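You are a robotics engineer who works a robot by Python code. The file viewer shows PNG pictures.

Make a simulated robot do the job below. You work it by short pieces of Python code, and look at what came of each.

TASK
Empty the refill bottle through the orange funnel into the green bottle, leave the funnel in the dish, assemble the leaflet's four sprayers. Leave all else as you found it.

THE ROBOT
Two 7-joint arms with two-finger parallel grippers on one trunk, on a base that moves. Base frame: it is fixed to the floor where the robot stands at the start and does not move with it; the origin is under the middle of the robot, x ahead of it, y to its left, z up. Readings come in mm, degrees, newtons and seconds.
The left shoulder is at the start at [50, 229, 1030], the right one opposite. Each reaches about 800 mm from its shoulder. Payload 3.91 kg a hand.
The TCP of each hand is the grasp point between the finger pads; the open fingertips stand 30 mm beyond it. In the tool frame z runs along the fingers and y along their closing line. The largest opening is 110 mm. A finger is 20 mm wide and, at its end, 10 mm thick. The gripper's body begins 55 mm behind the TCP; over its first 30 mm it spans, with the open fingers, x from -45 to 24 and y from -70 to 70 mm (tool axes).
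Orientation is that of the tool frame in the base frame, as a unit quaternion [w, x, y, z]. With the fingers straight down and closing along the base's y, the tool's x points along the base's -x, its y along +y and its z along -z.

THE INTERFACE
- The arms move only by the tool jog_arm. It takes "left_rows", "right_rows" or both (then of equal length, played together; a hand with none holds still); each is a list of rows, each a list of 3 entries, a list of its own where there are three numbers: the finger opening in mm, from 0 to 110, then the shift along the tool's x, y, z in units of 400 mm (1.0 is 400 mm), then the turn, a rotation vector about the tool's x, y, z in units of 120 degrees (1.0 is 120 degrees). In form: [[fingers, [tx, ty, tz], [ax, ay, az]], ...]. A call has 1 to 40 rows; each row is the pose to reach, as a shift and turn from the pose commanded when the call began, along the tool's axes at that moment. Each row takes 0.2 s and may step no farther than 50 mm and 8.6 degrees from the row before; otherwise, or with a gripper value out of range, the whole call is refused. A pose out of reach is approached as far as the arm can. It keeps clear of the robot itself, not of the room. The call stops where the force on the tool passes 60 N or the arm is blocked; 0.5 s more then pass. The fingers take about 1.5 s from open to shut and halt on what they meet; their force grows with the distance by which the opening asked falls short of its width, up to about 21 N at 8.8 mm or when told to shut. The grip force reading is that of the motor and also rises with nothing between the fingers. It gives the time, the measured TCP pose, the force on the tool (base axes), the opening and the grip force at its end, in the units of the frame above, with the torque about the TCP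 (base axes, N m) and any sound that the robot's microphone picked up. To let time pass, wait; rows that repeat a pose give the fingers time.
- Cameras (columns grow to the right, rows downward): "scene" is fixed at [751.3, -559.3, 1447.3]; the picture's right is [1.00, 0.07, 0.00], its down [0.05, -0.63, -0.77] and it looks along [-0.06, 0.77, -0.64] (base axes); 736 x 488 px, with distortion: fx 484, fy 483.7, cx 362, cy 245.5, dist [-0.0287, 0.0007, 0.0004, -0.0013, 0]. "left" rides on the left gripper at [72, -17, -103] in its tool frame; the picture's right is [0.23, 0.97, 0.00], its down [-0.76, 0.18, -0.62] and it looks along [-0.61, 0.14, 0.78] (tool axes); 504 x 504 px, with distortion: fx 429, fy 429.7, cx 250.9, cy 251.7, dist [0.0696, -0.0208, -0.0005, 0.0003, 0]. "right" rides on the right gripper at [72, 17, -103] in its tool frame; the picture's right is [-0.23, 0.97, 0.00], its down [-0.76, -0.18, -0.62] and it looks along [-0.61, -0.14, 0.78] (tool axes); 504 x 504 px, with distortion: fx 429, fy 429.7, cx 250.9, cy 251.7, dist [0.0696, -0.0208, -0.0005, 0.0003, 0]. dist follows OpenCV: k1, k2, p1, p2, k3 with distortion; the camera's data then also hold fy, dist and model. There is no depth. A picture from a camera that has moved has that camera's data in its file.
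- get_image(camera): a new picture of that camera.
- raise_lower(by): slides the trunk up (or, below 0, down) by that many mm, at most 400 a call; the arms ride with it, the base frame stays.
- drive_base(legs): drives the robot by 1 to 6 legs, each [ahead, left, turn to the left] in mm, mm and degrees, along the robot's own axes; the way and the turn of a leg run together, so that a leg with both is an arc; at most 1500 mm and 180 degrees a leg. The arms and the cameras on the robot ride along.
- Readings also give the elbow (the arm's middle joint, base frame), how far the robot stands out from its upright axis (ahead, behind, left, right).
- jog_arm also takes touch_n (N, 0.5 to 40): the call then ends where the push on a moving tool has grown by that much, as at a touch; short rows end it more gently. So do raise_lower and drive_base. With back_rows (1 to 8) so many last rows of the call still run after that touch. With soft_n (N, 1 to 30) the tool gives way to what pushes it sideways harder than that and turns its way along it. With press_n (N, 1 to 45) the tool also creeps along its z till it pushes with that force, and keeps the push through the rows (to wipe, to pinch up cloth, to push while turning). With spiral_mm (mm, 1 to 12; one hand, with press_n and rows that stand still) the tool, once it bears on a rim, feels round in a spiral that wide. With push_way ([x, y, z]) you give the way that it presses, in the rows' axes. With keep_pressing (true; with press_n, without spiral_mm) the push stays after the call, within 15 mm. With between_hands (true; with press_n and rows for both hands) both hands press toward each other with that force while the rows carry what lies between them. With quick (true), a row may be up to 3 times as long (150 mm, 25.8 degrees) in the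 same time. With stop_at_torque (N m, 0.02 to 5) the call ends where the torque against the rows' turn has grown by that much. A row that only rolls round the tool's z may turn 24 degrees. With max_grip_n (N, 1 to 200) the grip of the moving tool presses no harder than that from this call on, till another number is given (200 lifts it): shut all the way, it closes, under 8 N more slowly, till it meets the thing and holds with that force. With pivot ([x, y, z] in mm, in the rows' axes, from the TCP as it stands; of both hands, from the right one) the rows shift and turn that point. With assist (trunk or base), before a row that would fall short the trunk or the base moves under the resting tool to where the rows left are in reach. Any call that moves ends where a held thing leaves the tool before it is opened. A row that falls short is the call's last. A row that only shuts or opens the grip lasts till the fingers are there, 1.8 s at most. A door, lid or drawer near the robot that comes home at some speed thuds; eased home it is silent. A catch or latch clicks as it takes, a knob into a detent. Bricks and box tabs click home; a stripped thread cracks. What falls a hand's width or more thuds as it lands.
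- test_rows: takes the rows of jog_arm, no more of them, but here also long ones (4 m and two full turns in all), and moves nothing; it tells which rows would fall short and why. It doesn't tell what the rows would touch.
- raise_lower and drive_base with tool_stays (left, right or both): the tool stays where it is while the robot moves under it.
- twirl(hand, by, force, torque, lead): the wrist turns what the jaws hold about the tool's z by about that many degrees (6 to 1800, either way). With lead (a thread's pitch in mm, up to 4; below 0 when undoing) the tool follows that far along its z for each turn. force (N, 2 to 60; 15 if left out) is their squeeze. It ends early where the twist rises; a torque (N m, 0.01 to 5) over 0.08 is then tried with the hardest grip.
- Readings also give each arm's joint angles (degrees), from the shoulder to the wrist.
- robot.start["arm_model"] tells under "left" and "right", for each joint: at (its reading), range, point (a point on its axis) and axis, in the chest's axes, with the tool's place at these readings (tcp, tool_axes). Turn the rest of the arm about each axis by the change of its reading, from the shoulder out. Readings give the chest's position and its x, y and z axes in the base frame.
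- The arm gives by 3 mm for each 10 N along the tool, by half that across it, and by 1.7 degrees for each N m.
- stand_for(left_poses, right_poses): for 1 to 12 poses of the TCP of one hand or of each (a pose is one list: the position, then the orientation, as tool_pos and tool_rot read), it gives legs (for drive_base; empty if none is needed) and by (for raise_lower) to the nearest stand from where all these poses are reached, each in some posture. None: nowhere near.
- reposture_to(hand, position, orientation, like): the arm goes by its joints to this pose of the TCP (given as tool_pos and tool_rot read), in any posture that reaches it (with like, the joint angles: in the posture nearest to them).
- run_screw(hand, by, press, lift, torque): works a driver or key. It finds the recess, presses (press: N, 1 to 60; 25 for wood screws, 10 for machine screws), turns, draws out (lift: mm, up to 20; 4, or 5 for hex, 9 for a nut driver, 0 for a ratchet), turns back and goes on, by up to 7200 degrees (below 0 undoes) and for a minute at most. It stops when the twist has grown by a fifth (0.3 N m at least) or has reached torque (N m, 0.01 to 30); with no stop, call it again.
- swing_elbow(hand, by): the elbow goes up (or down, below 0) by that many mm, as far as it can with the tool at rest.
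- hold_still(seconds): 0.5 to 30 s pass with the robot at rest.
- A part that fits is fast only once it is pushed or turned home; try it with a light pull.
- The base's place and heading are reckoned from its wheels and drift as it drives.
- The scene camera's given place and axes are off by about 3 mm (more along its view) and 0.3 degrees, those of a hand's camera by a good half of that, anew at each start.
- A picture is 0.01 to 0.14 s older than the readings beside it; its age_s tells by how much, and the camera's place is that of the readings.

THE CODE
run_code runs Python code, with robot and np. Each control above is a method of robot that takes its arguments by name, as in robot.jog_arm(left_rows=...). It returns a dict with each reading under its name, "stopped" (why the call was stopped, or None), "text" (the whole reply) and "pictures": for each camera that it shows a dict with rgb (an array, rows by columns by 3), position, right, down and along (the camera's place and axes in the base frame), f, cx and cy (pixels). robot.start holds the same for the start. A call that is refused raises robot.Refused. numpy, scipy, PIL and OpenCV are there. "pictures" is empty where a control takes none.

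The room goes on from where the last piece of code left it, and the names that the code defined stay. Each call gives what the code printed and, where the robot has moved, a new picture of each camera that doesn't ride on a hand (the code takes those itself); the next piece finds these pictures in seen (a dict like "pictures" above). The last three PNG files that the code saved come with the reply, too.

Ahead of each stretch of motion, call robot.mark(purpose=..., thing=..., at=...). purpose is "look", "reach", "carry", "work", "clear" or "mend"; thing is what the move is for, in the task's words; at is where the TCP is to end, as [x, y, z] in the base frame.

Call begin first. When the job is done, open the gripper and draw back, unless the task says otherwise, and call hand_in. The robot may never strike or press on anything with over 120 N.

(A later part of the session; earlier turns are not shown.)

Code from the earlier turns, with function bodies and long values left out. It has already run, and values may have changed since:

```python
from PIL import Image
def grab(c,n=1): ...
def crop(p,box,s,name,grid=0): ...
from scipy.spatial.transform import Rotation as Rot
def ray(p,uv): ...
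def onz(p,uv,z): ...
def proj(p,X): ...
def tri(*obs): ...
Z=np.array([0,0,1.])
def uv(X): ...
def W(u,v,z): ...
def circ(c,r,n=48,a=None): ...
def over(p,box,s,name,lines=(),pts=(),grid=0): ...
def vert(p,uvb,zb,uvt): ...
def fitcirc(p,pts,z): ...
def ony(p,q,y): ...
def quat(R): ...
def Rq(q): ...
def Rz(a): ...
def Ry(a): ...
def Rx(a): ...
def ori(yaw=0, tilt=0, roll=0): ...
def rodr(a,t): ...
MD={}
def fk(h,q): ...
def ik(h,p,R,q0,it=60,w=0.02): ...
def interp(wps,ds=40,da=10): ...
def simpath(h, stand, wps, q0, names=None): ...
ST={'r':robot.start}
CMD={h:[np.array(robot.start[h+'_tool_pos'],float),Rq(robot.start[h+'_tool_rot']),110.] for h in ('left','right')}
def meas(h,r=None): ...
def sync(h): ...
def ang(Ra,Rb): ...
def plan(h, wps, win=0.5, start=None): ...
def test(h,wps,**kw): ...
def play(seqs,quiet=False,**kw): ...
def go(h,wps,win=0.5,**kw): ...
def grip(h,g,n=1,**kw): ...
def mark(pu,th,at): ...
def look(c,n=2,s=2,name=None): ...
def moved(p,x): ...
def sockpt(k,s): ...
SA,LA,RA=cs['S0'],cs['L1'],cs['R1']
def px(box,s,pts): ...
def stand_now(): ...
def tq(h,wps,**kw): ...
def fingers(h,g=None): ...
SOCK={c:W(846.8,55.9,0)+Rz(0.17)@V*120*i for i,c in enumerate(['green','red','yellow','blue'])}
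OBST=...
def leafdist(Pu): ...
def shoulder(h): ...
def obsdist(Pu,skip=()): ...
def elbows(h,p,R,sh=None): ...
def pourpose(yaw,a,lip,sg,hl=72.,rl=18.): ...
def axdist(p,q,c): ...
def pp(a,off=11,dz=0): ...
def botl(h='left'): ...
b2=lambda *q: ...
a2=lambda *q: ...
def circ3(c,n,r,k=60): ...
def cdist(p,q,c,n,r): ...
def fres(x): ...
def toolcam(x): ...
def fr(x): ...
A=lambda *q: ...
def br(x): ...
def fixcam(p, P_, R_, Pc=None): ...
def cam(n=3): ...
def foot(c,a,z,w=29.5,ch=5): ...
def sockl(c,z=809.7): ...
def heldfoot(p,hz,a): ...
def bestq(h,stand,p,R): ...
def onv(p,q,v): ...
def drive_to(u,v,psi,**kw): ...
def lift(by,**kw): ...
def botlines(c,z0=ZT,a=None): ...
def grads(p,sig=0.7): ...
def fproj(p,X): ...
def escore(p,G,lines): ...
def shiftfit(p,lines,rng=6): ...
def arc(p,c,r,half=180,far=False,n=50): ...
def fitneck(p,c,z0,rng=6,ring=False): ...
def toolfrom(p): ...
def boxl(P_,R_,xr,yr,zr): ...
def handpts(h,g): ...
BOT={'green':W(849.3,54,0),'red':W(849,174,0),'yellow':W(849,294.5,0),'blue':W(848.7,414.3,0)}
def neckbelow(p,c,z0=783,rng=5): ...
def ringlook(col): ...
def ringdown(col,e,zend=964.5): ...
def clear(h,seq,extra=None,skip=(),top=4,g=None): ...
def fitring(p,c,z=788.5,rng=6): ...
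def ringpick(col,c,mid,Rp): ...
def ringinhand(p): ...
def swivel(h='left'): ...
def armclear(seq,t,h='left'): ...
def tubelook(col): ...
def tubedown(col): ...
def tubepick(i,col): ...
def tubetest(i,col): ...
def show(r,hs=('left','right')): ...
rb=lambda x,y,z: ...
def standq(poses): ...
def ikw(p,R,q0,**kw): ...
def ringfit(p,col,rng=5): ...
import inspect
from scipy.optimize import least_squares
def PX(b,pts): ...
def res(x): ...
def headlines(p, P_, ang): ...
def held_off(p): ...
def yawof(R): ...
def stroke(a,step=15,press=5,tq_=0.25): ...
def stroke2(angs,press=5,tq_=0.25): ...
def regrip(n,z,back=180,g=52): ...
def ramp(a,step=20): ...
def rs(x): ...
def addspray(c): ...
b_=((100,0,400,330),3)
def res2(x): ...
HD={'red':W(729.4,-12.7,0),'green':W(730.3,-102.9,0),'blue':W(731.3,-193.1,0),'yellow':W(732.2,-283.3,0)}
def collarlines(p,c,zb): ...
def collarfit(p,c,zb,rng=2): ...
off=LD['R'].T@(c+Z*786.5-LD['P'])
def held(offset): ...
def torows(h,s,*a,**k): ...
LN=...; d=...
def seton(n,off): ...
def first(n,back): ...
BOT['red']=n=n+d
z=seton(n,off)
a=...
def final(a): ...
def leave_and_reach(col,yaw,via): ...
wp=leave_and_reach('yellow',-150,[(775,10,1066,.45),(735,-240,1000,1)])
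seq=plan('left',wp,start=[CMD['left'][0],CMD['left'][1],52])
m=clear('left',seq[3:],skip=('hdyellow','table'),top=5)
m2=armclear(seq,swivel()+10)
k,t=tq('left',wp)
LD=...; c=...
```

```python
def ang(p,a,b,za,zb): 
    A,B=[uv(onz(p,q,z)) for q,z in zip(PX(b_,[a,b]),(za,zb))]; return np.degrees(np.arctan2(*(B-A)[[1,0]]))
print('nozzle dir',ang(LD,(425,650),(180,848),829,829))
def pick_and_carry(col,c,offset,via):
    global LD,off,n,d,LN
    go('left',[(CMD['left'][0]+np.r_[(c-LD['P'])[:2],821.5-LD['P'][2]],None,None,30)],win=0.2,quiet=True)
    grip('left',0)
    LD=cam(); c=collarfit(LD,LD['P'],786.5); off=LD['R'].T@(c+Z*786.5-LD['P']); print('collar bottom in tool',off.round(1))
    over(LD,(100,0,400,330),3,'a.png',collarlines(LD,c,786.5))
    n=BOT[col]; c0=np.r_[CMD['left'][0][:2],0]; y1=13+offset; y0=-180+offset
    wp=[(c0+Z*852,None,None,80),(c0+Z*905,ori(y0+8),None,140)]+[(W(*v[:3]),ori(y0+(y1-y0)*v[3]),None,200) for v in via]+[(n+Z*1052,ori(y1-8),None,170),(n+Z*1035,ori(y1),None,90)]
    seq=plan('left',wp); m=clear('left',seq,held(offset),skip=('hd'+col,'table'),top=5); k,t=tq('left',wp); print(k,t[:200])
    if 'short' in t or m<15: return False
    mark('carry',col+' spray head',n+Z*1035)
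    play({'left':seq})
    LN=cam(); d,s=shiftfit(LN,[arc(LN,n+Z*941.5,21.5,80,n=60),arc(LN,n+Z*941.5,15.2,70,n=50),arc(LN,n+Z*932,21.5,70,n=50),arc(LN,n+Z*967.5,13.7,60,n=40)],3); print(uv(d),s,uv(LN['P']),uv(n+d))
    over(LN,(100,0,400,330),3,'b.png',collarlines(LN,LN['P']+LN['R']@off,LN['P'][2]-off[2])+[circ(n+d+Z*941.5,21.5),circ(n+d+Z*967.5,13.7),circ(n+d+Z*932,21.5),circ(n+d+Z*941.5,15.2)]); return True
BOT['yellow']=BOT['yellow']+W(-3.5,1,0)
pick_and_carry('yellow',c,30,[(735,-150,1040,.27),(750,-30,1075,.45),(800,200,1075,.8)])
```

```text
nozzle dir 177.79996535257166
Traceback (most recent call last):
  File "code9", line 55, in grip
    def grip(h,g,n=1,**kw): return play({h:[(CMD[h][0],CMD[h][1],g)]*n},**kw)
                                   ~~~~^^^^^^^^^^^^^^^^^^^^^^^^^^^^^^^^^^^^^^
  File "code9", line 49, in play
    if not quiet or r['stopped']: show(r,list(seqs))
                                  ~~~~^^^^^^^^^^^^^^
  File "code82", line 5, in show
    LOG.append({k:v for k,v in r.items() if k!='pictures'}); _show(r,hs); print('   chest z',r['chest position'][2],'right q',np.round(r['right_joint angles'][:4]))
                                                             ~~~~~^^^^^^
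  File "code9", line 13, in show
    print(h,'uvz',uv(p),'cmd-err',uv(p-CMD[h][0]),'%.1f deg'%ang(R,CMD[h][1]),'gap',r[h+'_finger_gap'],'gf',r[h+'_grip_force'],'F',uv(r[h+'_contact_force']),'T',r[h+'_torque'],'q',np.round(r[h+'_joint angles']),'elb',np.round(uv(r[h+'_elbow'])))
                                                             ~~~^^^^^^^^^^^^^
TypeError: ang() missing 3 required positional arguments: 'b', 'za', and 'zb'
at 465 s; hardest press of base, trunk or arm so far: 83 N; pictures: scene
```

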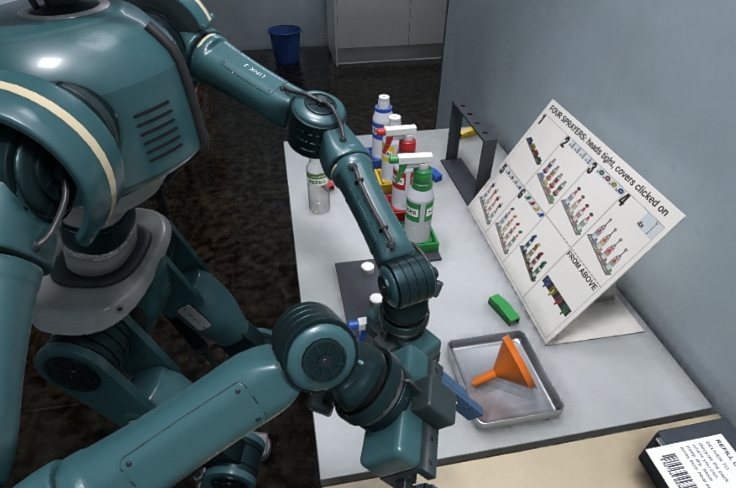

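```python
def ang(A,B): return np.degrees(np.linalg.norm(Rot.from_matrix(A.T@B).as_rotvec()))
show(ST['r'],['left']); print(CMD['left'][2])
def carry(col,offset,via):
    global LD,off,n,d,LN
    LD=cam(); c=collarfit(LD,LD['P'],786.5); off=LD['R'].T@(c+Z*786.5-LD['P']); print('collar bottom in tool',off.round(1))
    over(LD,(100,0,400,330),3,'a.png',collarlines(LD,c,786.5))
    n=BOT[col]; c0=np.r_[CMD['left'][0][:2],0]; y1=13+offset; y0=-180+offset
    wp=[(c0+Z*852,None,None,80),(c0+Z*905,ori(y0+8),None,140)]+[(W(*v[:3]),ori(y0+(y1-y0)*v[3]),None,200) for v in via]+[(n+Z*1052,ori(y1-8),None,170),(n+Z*1035,ori(y1),None,90)]
    seq=plan('left',wp); m=clear('left',seq,held(offset),skip=('hd'+col,'table'),top=5); k,t=tq('left',wp); print(k,t[:200])
    if 'short' in t or m<15: return False
    mark('carry',col+' spray head',n+Z*1035)
    play({'left':seq})
    LN=cam(); d,s=shiftfit(LN,[arc(LN,n+Z*941.5,21.5,80,n=60),arc(LN,n+Z*941.5,15.2,70,n=50),arc(LN,n+Z*932,21.5,70,n=50),arc(LN,n+Z*967.5,13.7,60,n=40)],3); print(uv(d),s,uv(LN['P']),uv(n+d))
    over(LN,(100,0,400,330),3,'b.png',collarlines(LN,LN['P']+LN['R']@off,LN['P'][2]-off[2])+[circ(n+d+Z*941.5,21.5),circ(n+d+Z*967.5,13.7),circ(n+d+Z*932,21.5),circ(n+d+Z*941.5,15.2)]); return True
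print(carry('yellow',32,[(735,-150,1040,.27),(750,-30,1075,.45),(800,200,1075,.8)]))
```

```text
left uvz [ 733.  -282.4  821.9] cmd-err [ 3.8 -1.1  1. ] 0.4 deg gap 34.9 gf 21.2 F [-1.5  0.1  0.1] T [0.03, 0.02, 0.01] q [  70.  -22. -105.   40.   84.  -71.  -73.] elb [ 642.  -13. 1112.]
t 465.1 stopped: None | left joints allow a turn about the tool's z of: [100.0, -240.0] / hardest press of base, trunk or arm so far: 83 N / stops so far: 1
   chest z 1210.4 right q [  7.  61.  -6. 122.]
0
collar [ 732.2 -281.5] rel tool [-0.6 -0.2] 3.57
collar bottom in tool [-0.4 -0.1 35.7]
clear [('dish', (29, 0, [19.0, 55.0, -60.0])), ('redH', (30, 23, [0.0, 0.0, 17.0])), ('yellowN', (32, 29, [0.0, 0.0, 17.0])), ('greenH', (32, 18, [0.0, 0.0, 17.0])), ('hdblue', (36, 0, [19.0, -55.0, -60.0]))]
30 every row is in reach
left uvz [ 848.6  302.  1035.3] cmd-err [2.  2.6 0.3] 0.5 deg gap 34.6 gf 21.0 F [ 0.2 -0.1  0. ] T [0.01, 0.01, -0.01] q [ 98.  71. -98.  90.  93. -90.  74.] elb [ 578.  429. 1223.]
t 475.7 stopped: None | left joints allow a turn about the tool's z of: [240.0, -90.0] / hardest press of base, trunk or arm so far: 83 N / stops so far: 1
   chest z 1212.8 right q [  6.  61.  -6. 121.]
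[ 0.9 -2.2  0. ] 2.8836458556758022 [ 847.7  300.9 1035. ] [847.5 297.3   0. ]
True
at 476 s; hardest press of base, trunk or arm so far: 83 N; pictures: scene, a.png, b.png
```

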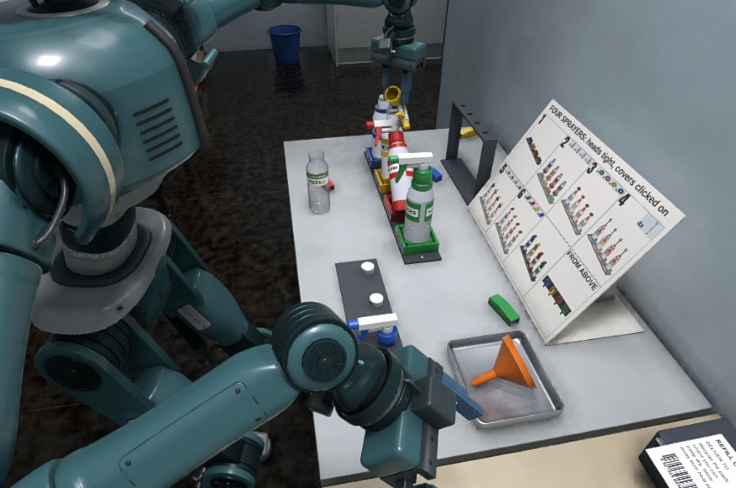

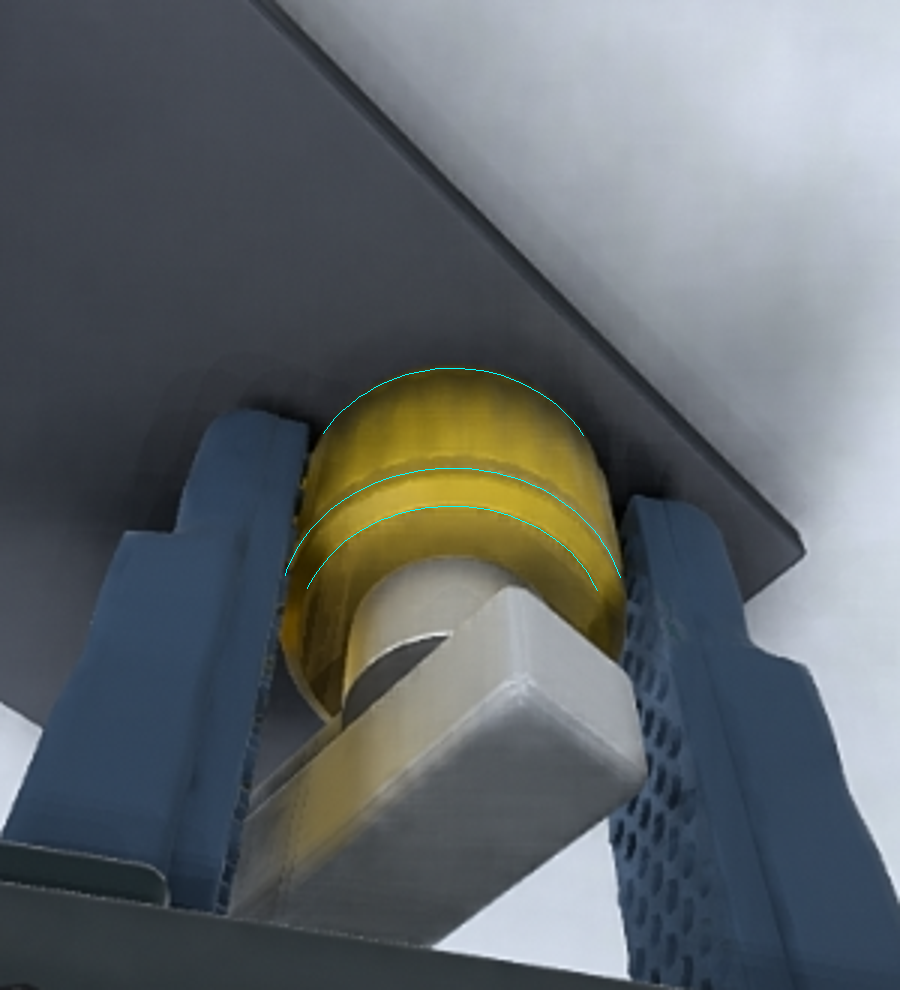

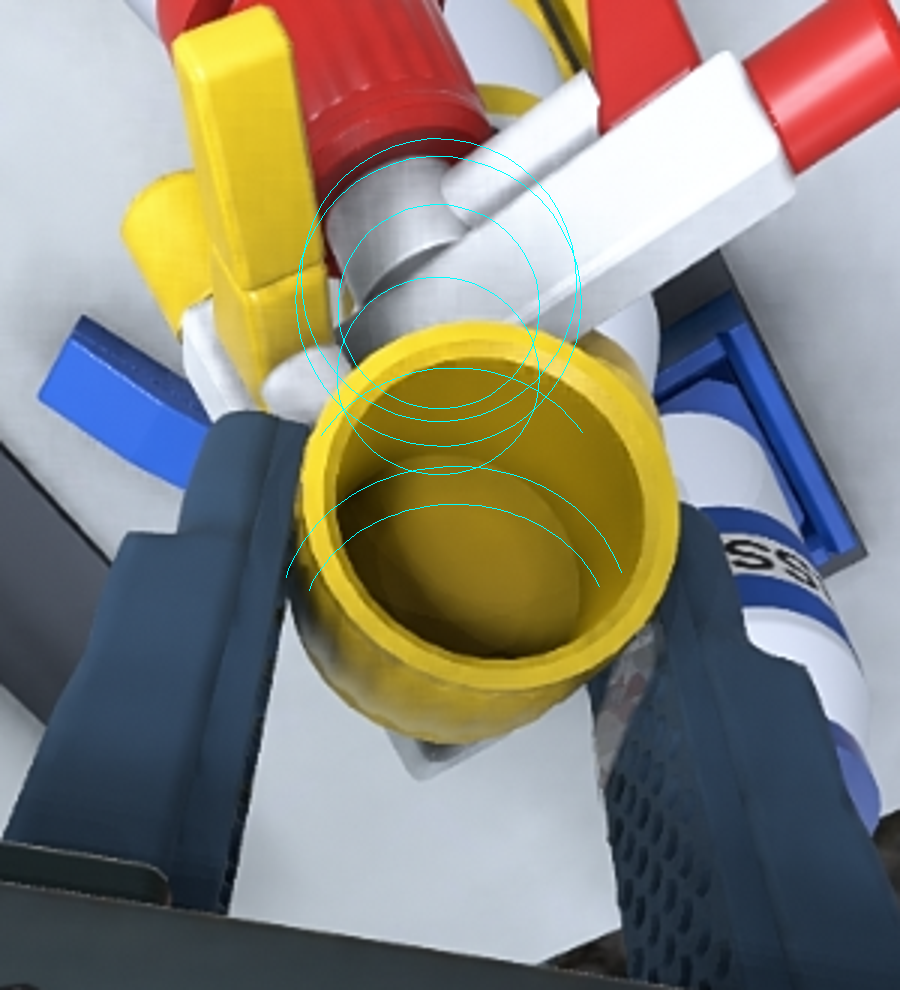

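```python
S=grab('scene',8)
crop(S,(340,60,470,270),6,'a.png')
LN=cam(); Image.fromarray(LN['rgb']).resize((1260,1260),Image.LANCZOS).save('b.png')
print(ST['r']['text'][-700:])
for i,(p_,R_,g_) in enumerate(plan('left',[(np.r_[W(729.2,-281.3,852)],None,None,80),(W(729.2,-281.3,905),ori(-140),None,140)]+[(W(*v[:3]),ori(-148+193*v[3]),None,200) for v in [(735,-150,1040,.27),(750,-30,1075,.45),(800,200,1075,.8)]]+[(n+Z*1052,ori(37),None,170),(n+Z*1035,ori(45),None,90)],start=[W(729.2,-281.3,821),ori(-149.4),0])): print(i,uv(p_).round(),round(yawof(R_)))
```

```text
[455.6, 557.8, 1222.7]
right_tool_pos: [831.7, -316.7, 999.7]
right_tool_rot: [0.382, 0.041, 0.923, -0.016]
right_contact_force: [0.1, -0.4, -0.6]
right_torque: [-0.01, -0.02, 0.02]
right_finger_gap: 103.5
right_grip_force: 0.1
right_joint angles: [6.4, 60.8, -6.2, 121.4, -144.1, 70.9, -138.1]
right_elbow: [451.2, -461.2, 1063.4]
left joints allow a turn about the tool's z of: [240.0, -90.0]
trunk travel left (down, up): [-431.0, 72.0]
robot x, y, heading: [327.5, 29.3, 4.6]
stands out: [518.0, 295.0, 574.0, 572.0]
chest position: [324.9, 29.9, 1212.8]
chest axes: [[0.9969, 0.0785, 0.0], [-0.0785, 0.9969, 0.0], [0.0, 0.0, 1.0]]
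hardest press of base, trunk or arm so far: 83 N
stops so far: 1
0 [ 729. -281.  824.] -149
1 [ 729. -281.  833.] -149
2 [ 729. -281.  851.] -148
3 [ 729. -281.  874.] -145
4 [ 729. -276.  899.] -140
5 [ 730. -261.  925.] -133
6 [ 731. -238.  949.] -125
7 [ 732. -216.  972.] -118
8 [ 733. -192.  997.] -110
9 [ 734. -168. 1020.] -102
10 [ 736. -144. 1038.] -94
11 [ 739. -118. 1049.] -87
12 [ 742.  -90. 1058.] -79
13 [ 746.  -64. 1065.] -71
14 [ 750.  -36. 1072.] -63
15 [ 755.   -9. 1075.] -55
16 [ 760.   17. 1075.] -47
17 [ 766.   44. 1075.] -39
18 [ 772.   71. 1075.] -31
19 [ 778.   97. 1075.] -24
20 [ 784.  124. 1075.] -16
21 [ 789.  152. 1075.] -8
22 [ 795.  177. 1075.] 0
23 [ 804.  204. 1073.] 8
24 [ 814.  230. 1068.] 16
25 [ 826.  255. 1062.] 23
26 [ 837.  279. 1056.] 31
27 [ 844.  295. 1046.] 39
28 [ 847.  299. 1039.] 43
29 [ 847.  299. 1035.] 45
at 482 s; hardest press of base, trunk or arm so far: 83 N; pictures: a.png, b.png
```

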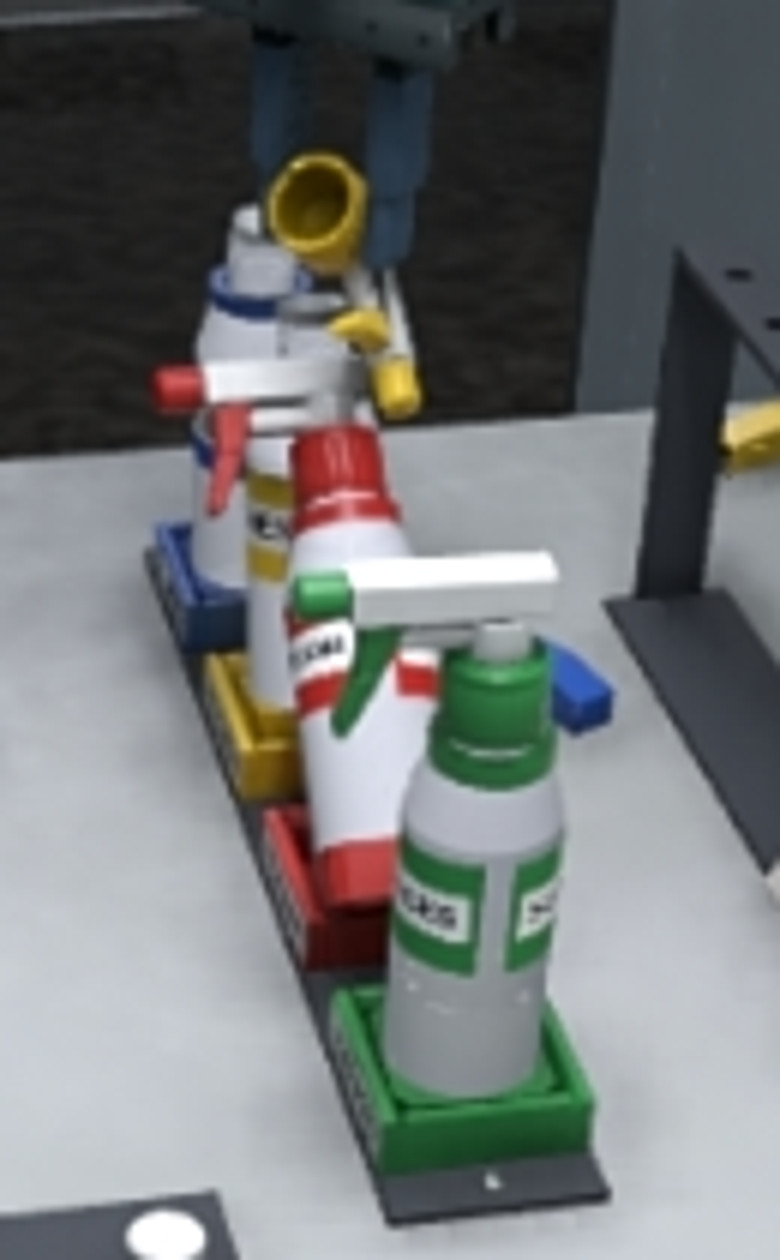

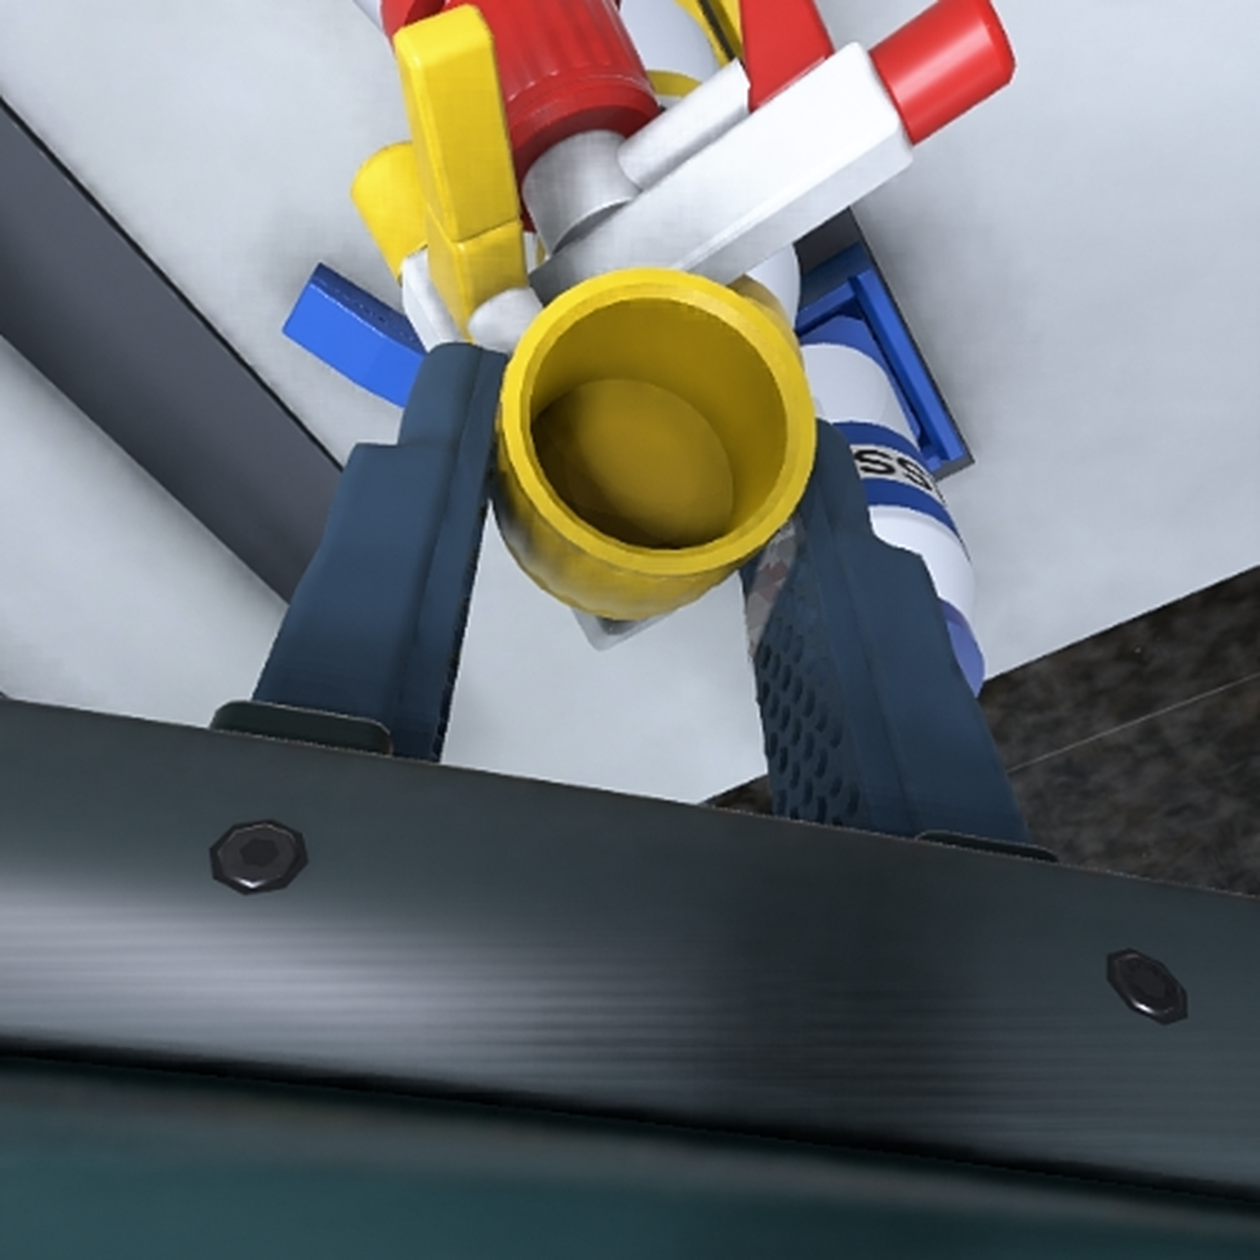

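```python
crop(LN,(130,0,420,270),4,'a.png',grid=10)
crop(S,(360,80,430,170),14,'b.png',grid=5)
crop(S,(370,160,440,240),14,'c.png',grid=5)
print(SOCK)
for nm,X in [('green body back top',W(847.5+14,59.5,1003)),('green nozzle',W(847.5-66,59.5+3,997)),('peg red',HD['red']+Z*800),('peg green',HD['green']+Z*800),('blue flange',W(844,419,967.5))]: print(nm,proj(SA,X).round(1))
```

```text
{'green': array([807.4, 261.2,   0. ]), 'red': array([777.8, 377.5,   0. ]), 'yellow': array([748.1, 493.8,   0. ]), 'blue': array([718.4, 610. ,   0. ])}
green body back top [430.5 150.3]
green nozzle [388.8 155.8]
peg red [367.8 263.3]
peg green [376.9 294.9]
blue flange [382.3  95.3]
at 482 s; hardest press of base, trunk or arm so far: 83 N; pictures: a.png, b.png, c.png
```

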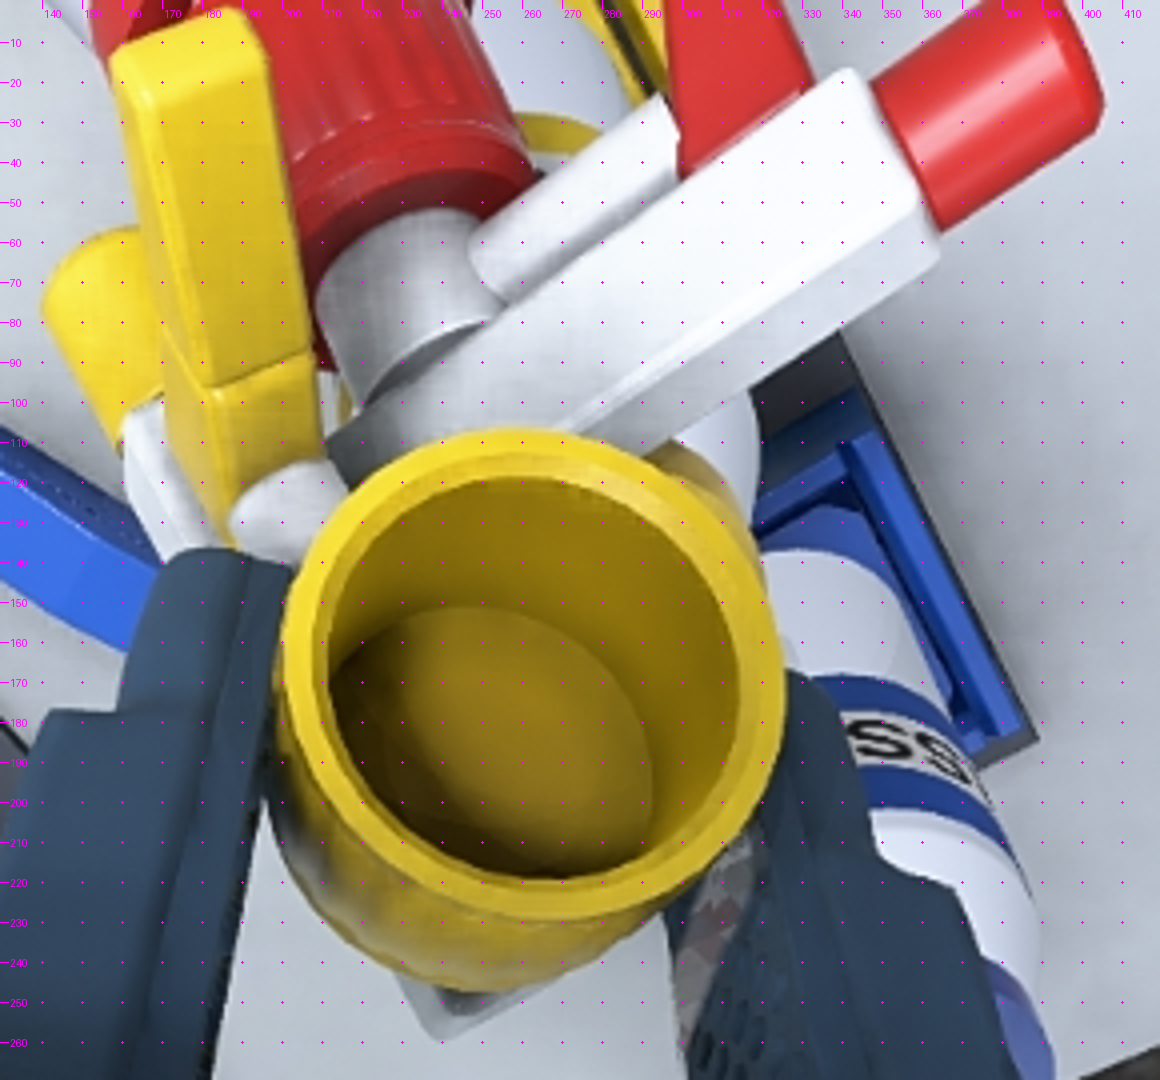

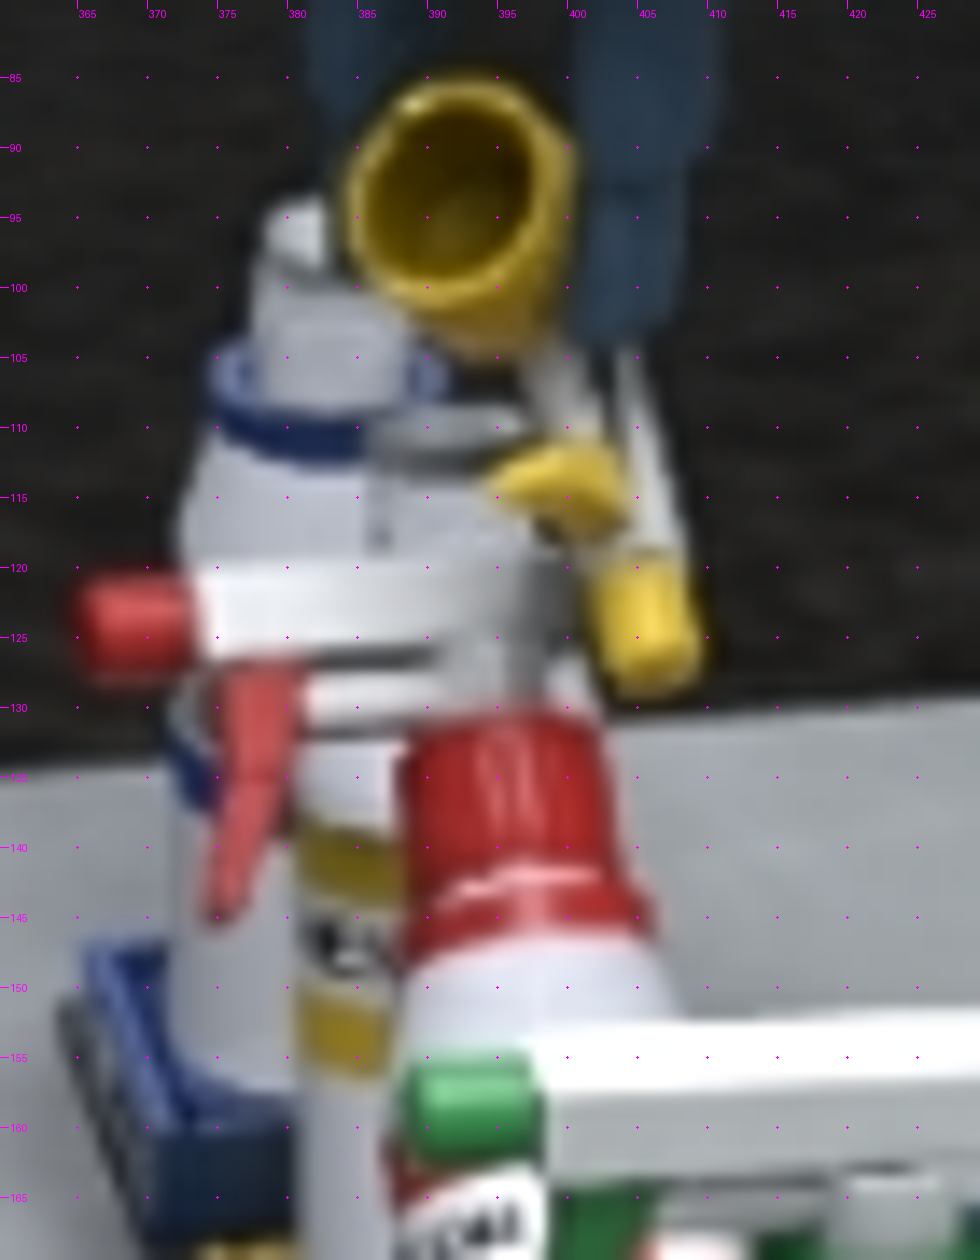

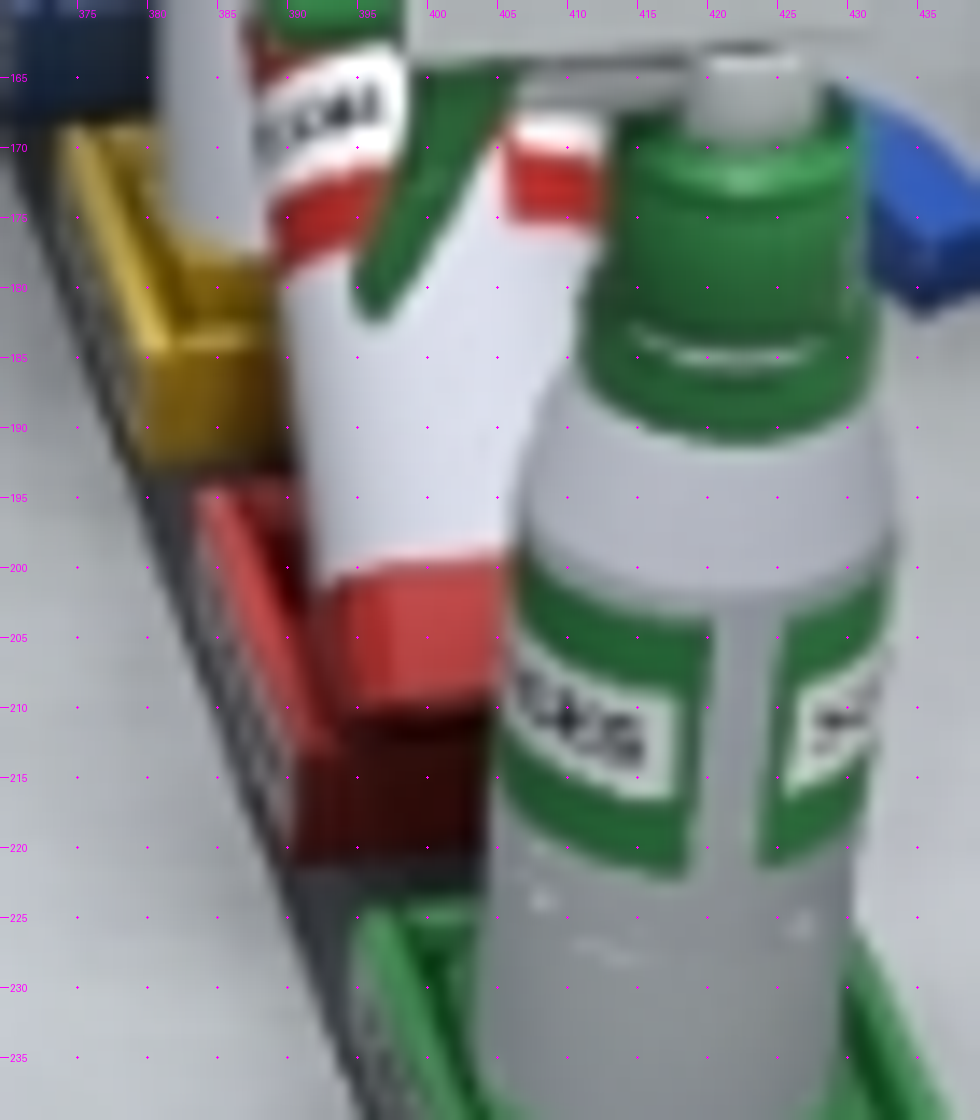

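```python
So=np.array([-0.3,2.5])
def T2(a,b):
    X,e=tri((LN,a),(SA,np.array(b)-So)); return uv(X).round(1),e
for nm,a,b in [('front bottom',(341,16.5),(373.5,126.5)),('front top',(359,50),(373,120)),('stem top',(236,84),(395,126)),('collar edge',(227,31),(395,132.5)),('back bottom',(211,109),(401,125)),
               ('Y collar mouth',(262.5,167.5),(391.3,93)),('Y nozzle tip',(158,74),(405.8,127)),('Y trigger tip',(177,12),(396,114))]:
    print(nm,*T2(a,b))
print(uv(LN['P']))
for z in (800,810,820,830): print(z,uv(onz(SA,np.array([400,210])-So,z)).round(),uv(onz(SA,np.array([400,199.5])-So,z+20)).round())
print('socket corners',[uv(onz(SA,np.array(q)-So,810)).round() for q in [(383.5,194),(390.5,213),(373.5,168.5),(380,184.5),(395,224.5)]])
S2=grab('scene',8); print(np.abs(S2['rgb'].astype(float)-S['rgb'])[80:230,360:440].mean())
```

```text
front bottom [797.3 285.1 956. ] [0.7, 0.7]
front top [797.3 295.3 967.4] [0.2, 0.2]
stem top [845.7 284.6 953.7] [1.3, 1.3]
collar edge [840.6 267.4 945.9] [2.8, 2.8]
back bottom [860.6 287.6 953.5] [1.4, 1.4]
Y collar mouth [ 835.5  286.9 1032.1] [0.1, 0.1]
Y nozzle tip [867.3 264.1 959.3] [0.0, 0.0]
Y trigger tip [839.1 248.6 999.5] [0.1, 0.1]
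[ 847.7  300.9 1035. ]
800 [839. 166. 800.] [841. 180. 820.]
810 [835. 152. 810.] [837. 165. 830.]
820 [831. 139. 820.] [833. 151. 840.]
830 [827. 125. 830.] [829. 136. 850.]
socket corners [array([812., 224., 810.]), array([811., 145., 810.]), array([811., 346., 810.]), array([812., 267., 810.]), array([811., 100., 810.])]
0.34902777777777777
at 486 s; hardest press of base, trunk or arm so far: 83 N; pictures: none, as the robot has not moved
```

```python
p0=CMD['left'][0].copy()
mark('mend','yellow spray head',p0+Z*85)
go('left',[(p0+Z*15,None,None,25),(p0+Z*85,None,None,80)],win=0.3)
L_1=cam(); S=grab('scene',8)
crop(S,(340,30,470,240),6,'a.png')
crop(L_1,(60,0,420,300),3,'b.png',grid=10)
print(ST['r']['text'][-300:])
```

```text
left uvz [ 847.3  300.6 1120.3] cmd-err [0.7 1.1 0.3] 0.7 deg gap 34.6 gf 21.3 F [ 0.1 -0.5 -0.3] T [-0.03, 0.01, 0.02] q [ 105.   69.  -92.   88.   95. -102.   74.] elb [ 583.  425. 1246.]
t 488.2 stopped: None | left joints allow a turn about the tool's z of: [240.0, -90.0] / hardest press of base, trunk or arm so far: 83 N / stops so far: 1
   chest z 1212.8 right q [  6.  61.  -6. 121.]
 travel left (down, up): [-431.0, 72.0]
robot x, y, heading: [327.5, 29.3, 4.6]
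stands out: [518.0, 295.0, 568.0, 572.0]
chest position: [324.8, 29.8, 1212.8]
chest axes: [[0.9969, 0.0785, 0.0], [-0.0785, 0.9969, 0.0], [0.0, 0.0, 1.0]]
hardest press of base, trunk or arm so far: 83 N
stops so far: 1
at 490 s; hardest press of base, trunk or arm so far: 83 N; pictures: scene, a.png, b.png
```

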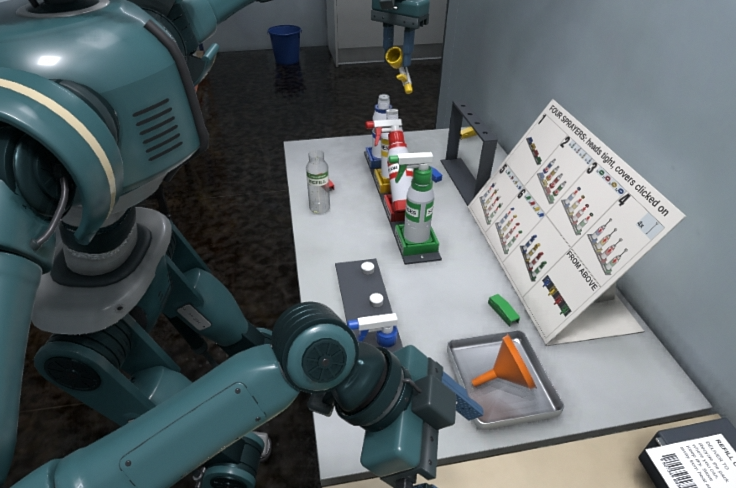

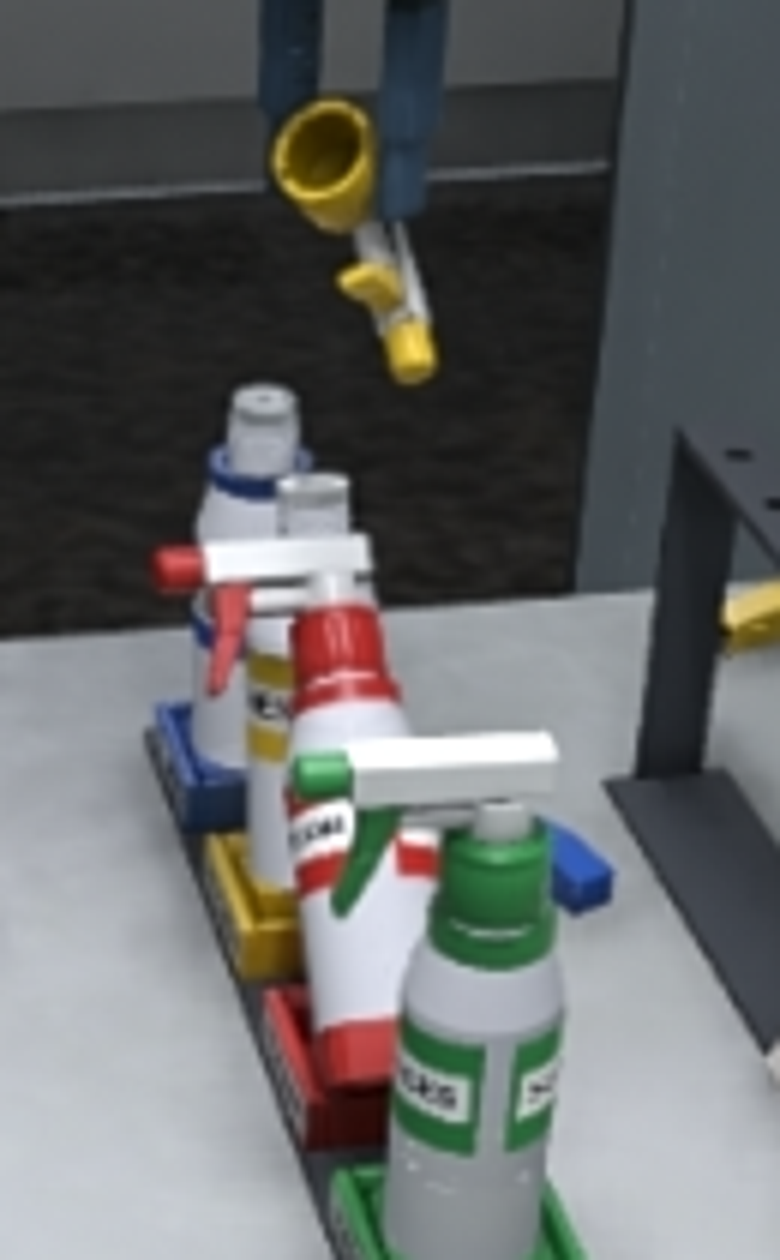

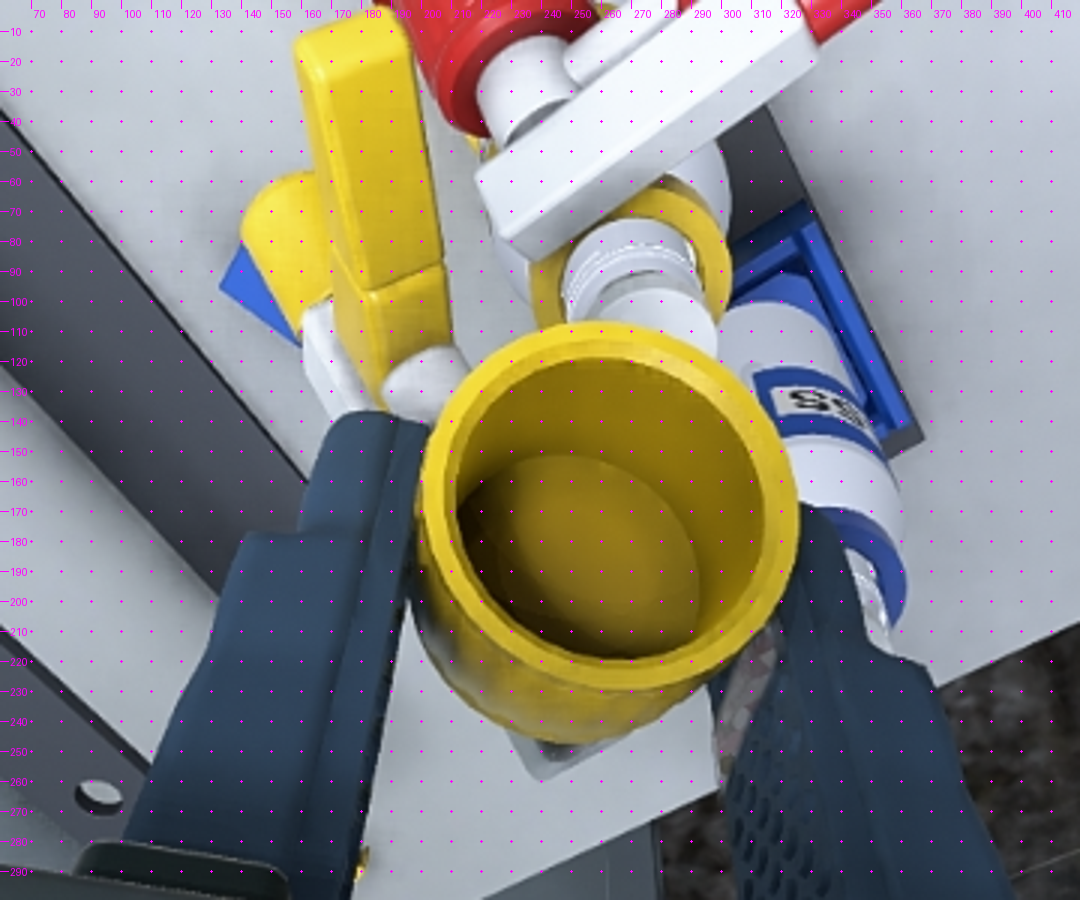

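```python
def headmodel():
    # head frame: origin at the collar's mouth, z up, nozzle along -x
    L=[circ(np.zeros(3),18),circ(np.zeros(3),15),circ(Z*23.9,18),circ(Z*41.5,10.5)]
    for y in (-8,8): L.append(np.array([[14,y,43],[14,y,58],[-15,y,61.5],[-50,y,61.5],[-50,y,43],[14,y,43]],float))
    t=np.linspace(0,2*np.pi,25)
    for x in (-50,-67): L.append(np.stack([x+0*t,7.5*np.cos(t),52.5+7.5*np.sin(t)],1))
    L.append(np.array([[-38,0,43],[-45,0,22],[-53,0,4]],float))
    return L
def headT(x): # pitch, offset, mouth x, y, z  -> head frame in tool frame
    Rh=Ry(x[0])@np.array([[1,0,0],[0,-1,0],[0,0,-1.]])@Rz(x[1]); return Rh,np.array(x[2:5])
bL=((60,0,420,300),3)
outer=PX(bL,[(610,321),(500,362),(420,500),(460,612),(620,691),(745,640),(799,510),(740,375)]); inner=PX(bL,[(610,357),(520,390),(457,500),(490,600),(620,660),(725,615),(764,510),(715,400)])
bS=((340,30,470,240),6)
def resh(x):
    Rh,ph=headT(x); Rw=L_1['R']@Rh; pw=L_1['P']+L_1['R']@ph; o=[]
    for q,r_ in ((outer,17.8),(inner,14.8)):
        for a in q:
            o_,d_=ray(L_1,a); X=o_+d_*((pw-o_)@Rw[:,2])/(d_@Rw[:,2]); o.append(np.linalg.norm(X-pw)-r_)
    for X,qh,qs in [((0,0,0),None,(322,147)),((-66,0,52.5),(298,215),(414,367)),((-53,0,5),(348,35),(352,282)),((-15,0,61.5),None,None)]:
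        Xw=pw+Rw@np.array(X,float)
        if qh: o+=list((proj(L_1,Xw)-PX(bL,[qh])[0])*.1)
        if qs: o+=list((proj(SA,Xw)+So-PX(bS,[qs])[0])*.5)
    o.append(x[3]*.5)
    return o
best=min((least_squares(resh,[s*130,t*32,18,0,3]) for s in (1,-1) for t in (1,-1)),key=lambda f:f.cost); HT=best.x; print(HT.round(1),best.cost,np.round(best.fun,1))
Rh,ph=headT(HT); Rw=L_1['R']@Rh; pw=L_1['P']+L_1['R']@ph
over(L_1,(60,0,420,300),3,'b.png',[pw+l@Rw.T for l in headmodel()])
print('a',uv(Rw[:,2]*100),'e',uv(-Rw[:,0]*100))
print(MD['right']['lo'],MD['right']['hi'],ST['r']['right_joint angles'],uv(meas('right')[1].T*100) if False else [uv(meas('right')[1][:,i]*100) for i in range(3)],uv(shoulder('right')))
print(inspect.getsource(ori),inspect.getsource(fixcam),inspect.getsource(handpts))
```

```text
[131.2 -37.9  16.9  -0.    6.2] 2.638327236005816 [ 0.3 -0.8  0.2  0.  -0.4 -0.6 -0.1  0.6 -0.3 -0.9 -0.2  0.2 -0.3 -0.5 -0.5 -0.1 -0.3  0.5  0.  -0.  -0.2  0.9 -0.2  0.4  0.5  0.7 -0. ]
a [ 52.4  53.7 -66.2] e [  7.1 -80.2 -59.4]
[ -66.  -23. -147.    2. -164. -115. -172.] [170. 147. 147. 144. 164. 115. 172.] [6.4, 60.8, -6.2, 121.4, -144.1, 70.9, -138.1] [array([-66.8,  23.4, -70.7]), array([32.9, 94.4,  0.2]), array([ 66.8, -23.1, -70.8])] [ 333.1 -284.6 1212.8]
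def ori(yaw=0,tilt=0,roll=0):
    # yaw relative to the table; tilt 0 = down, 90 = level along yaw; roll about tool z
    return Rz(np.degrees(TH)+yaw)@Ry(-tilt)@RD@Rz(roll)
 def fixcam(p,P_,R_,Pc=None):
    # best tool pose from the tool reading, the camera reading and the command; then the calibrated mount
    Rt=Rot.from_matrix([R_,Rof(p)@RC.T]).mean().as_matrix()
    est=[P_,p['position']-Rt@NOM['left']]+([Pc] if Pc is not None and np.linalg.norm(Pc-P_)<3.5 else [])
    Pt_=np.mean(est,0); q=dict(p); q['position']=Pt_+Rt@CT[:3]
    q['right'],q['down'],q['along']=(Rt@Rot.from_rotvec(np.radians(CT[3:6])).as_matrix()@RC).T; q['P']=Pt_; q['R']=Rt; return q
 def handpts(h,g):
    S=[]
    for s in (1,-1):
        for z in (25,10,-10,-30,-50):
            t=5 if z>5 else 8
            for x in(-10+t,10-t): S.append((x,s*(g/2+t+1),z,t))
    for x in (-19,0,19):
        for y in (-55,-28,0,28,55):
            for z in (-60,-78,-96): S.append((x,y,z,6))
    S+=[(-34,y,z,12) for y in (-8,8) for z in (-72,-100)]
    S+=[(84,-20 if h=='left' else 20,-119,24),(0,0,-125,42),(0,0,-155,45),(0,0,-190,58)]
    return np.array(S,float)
at 490 s; hardest press of base, trunk or arm so far: 83 N; pictures: b.png
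```

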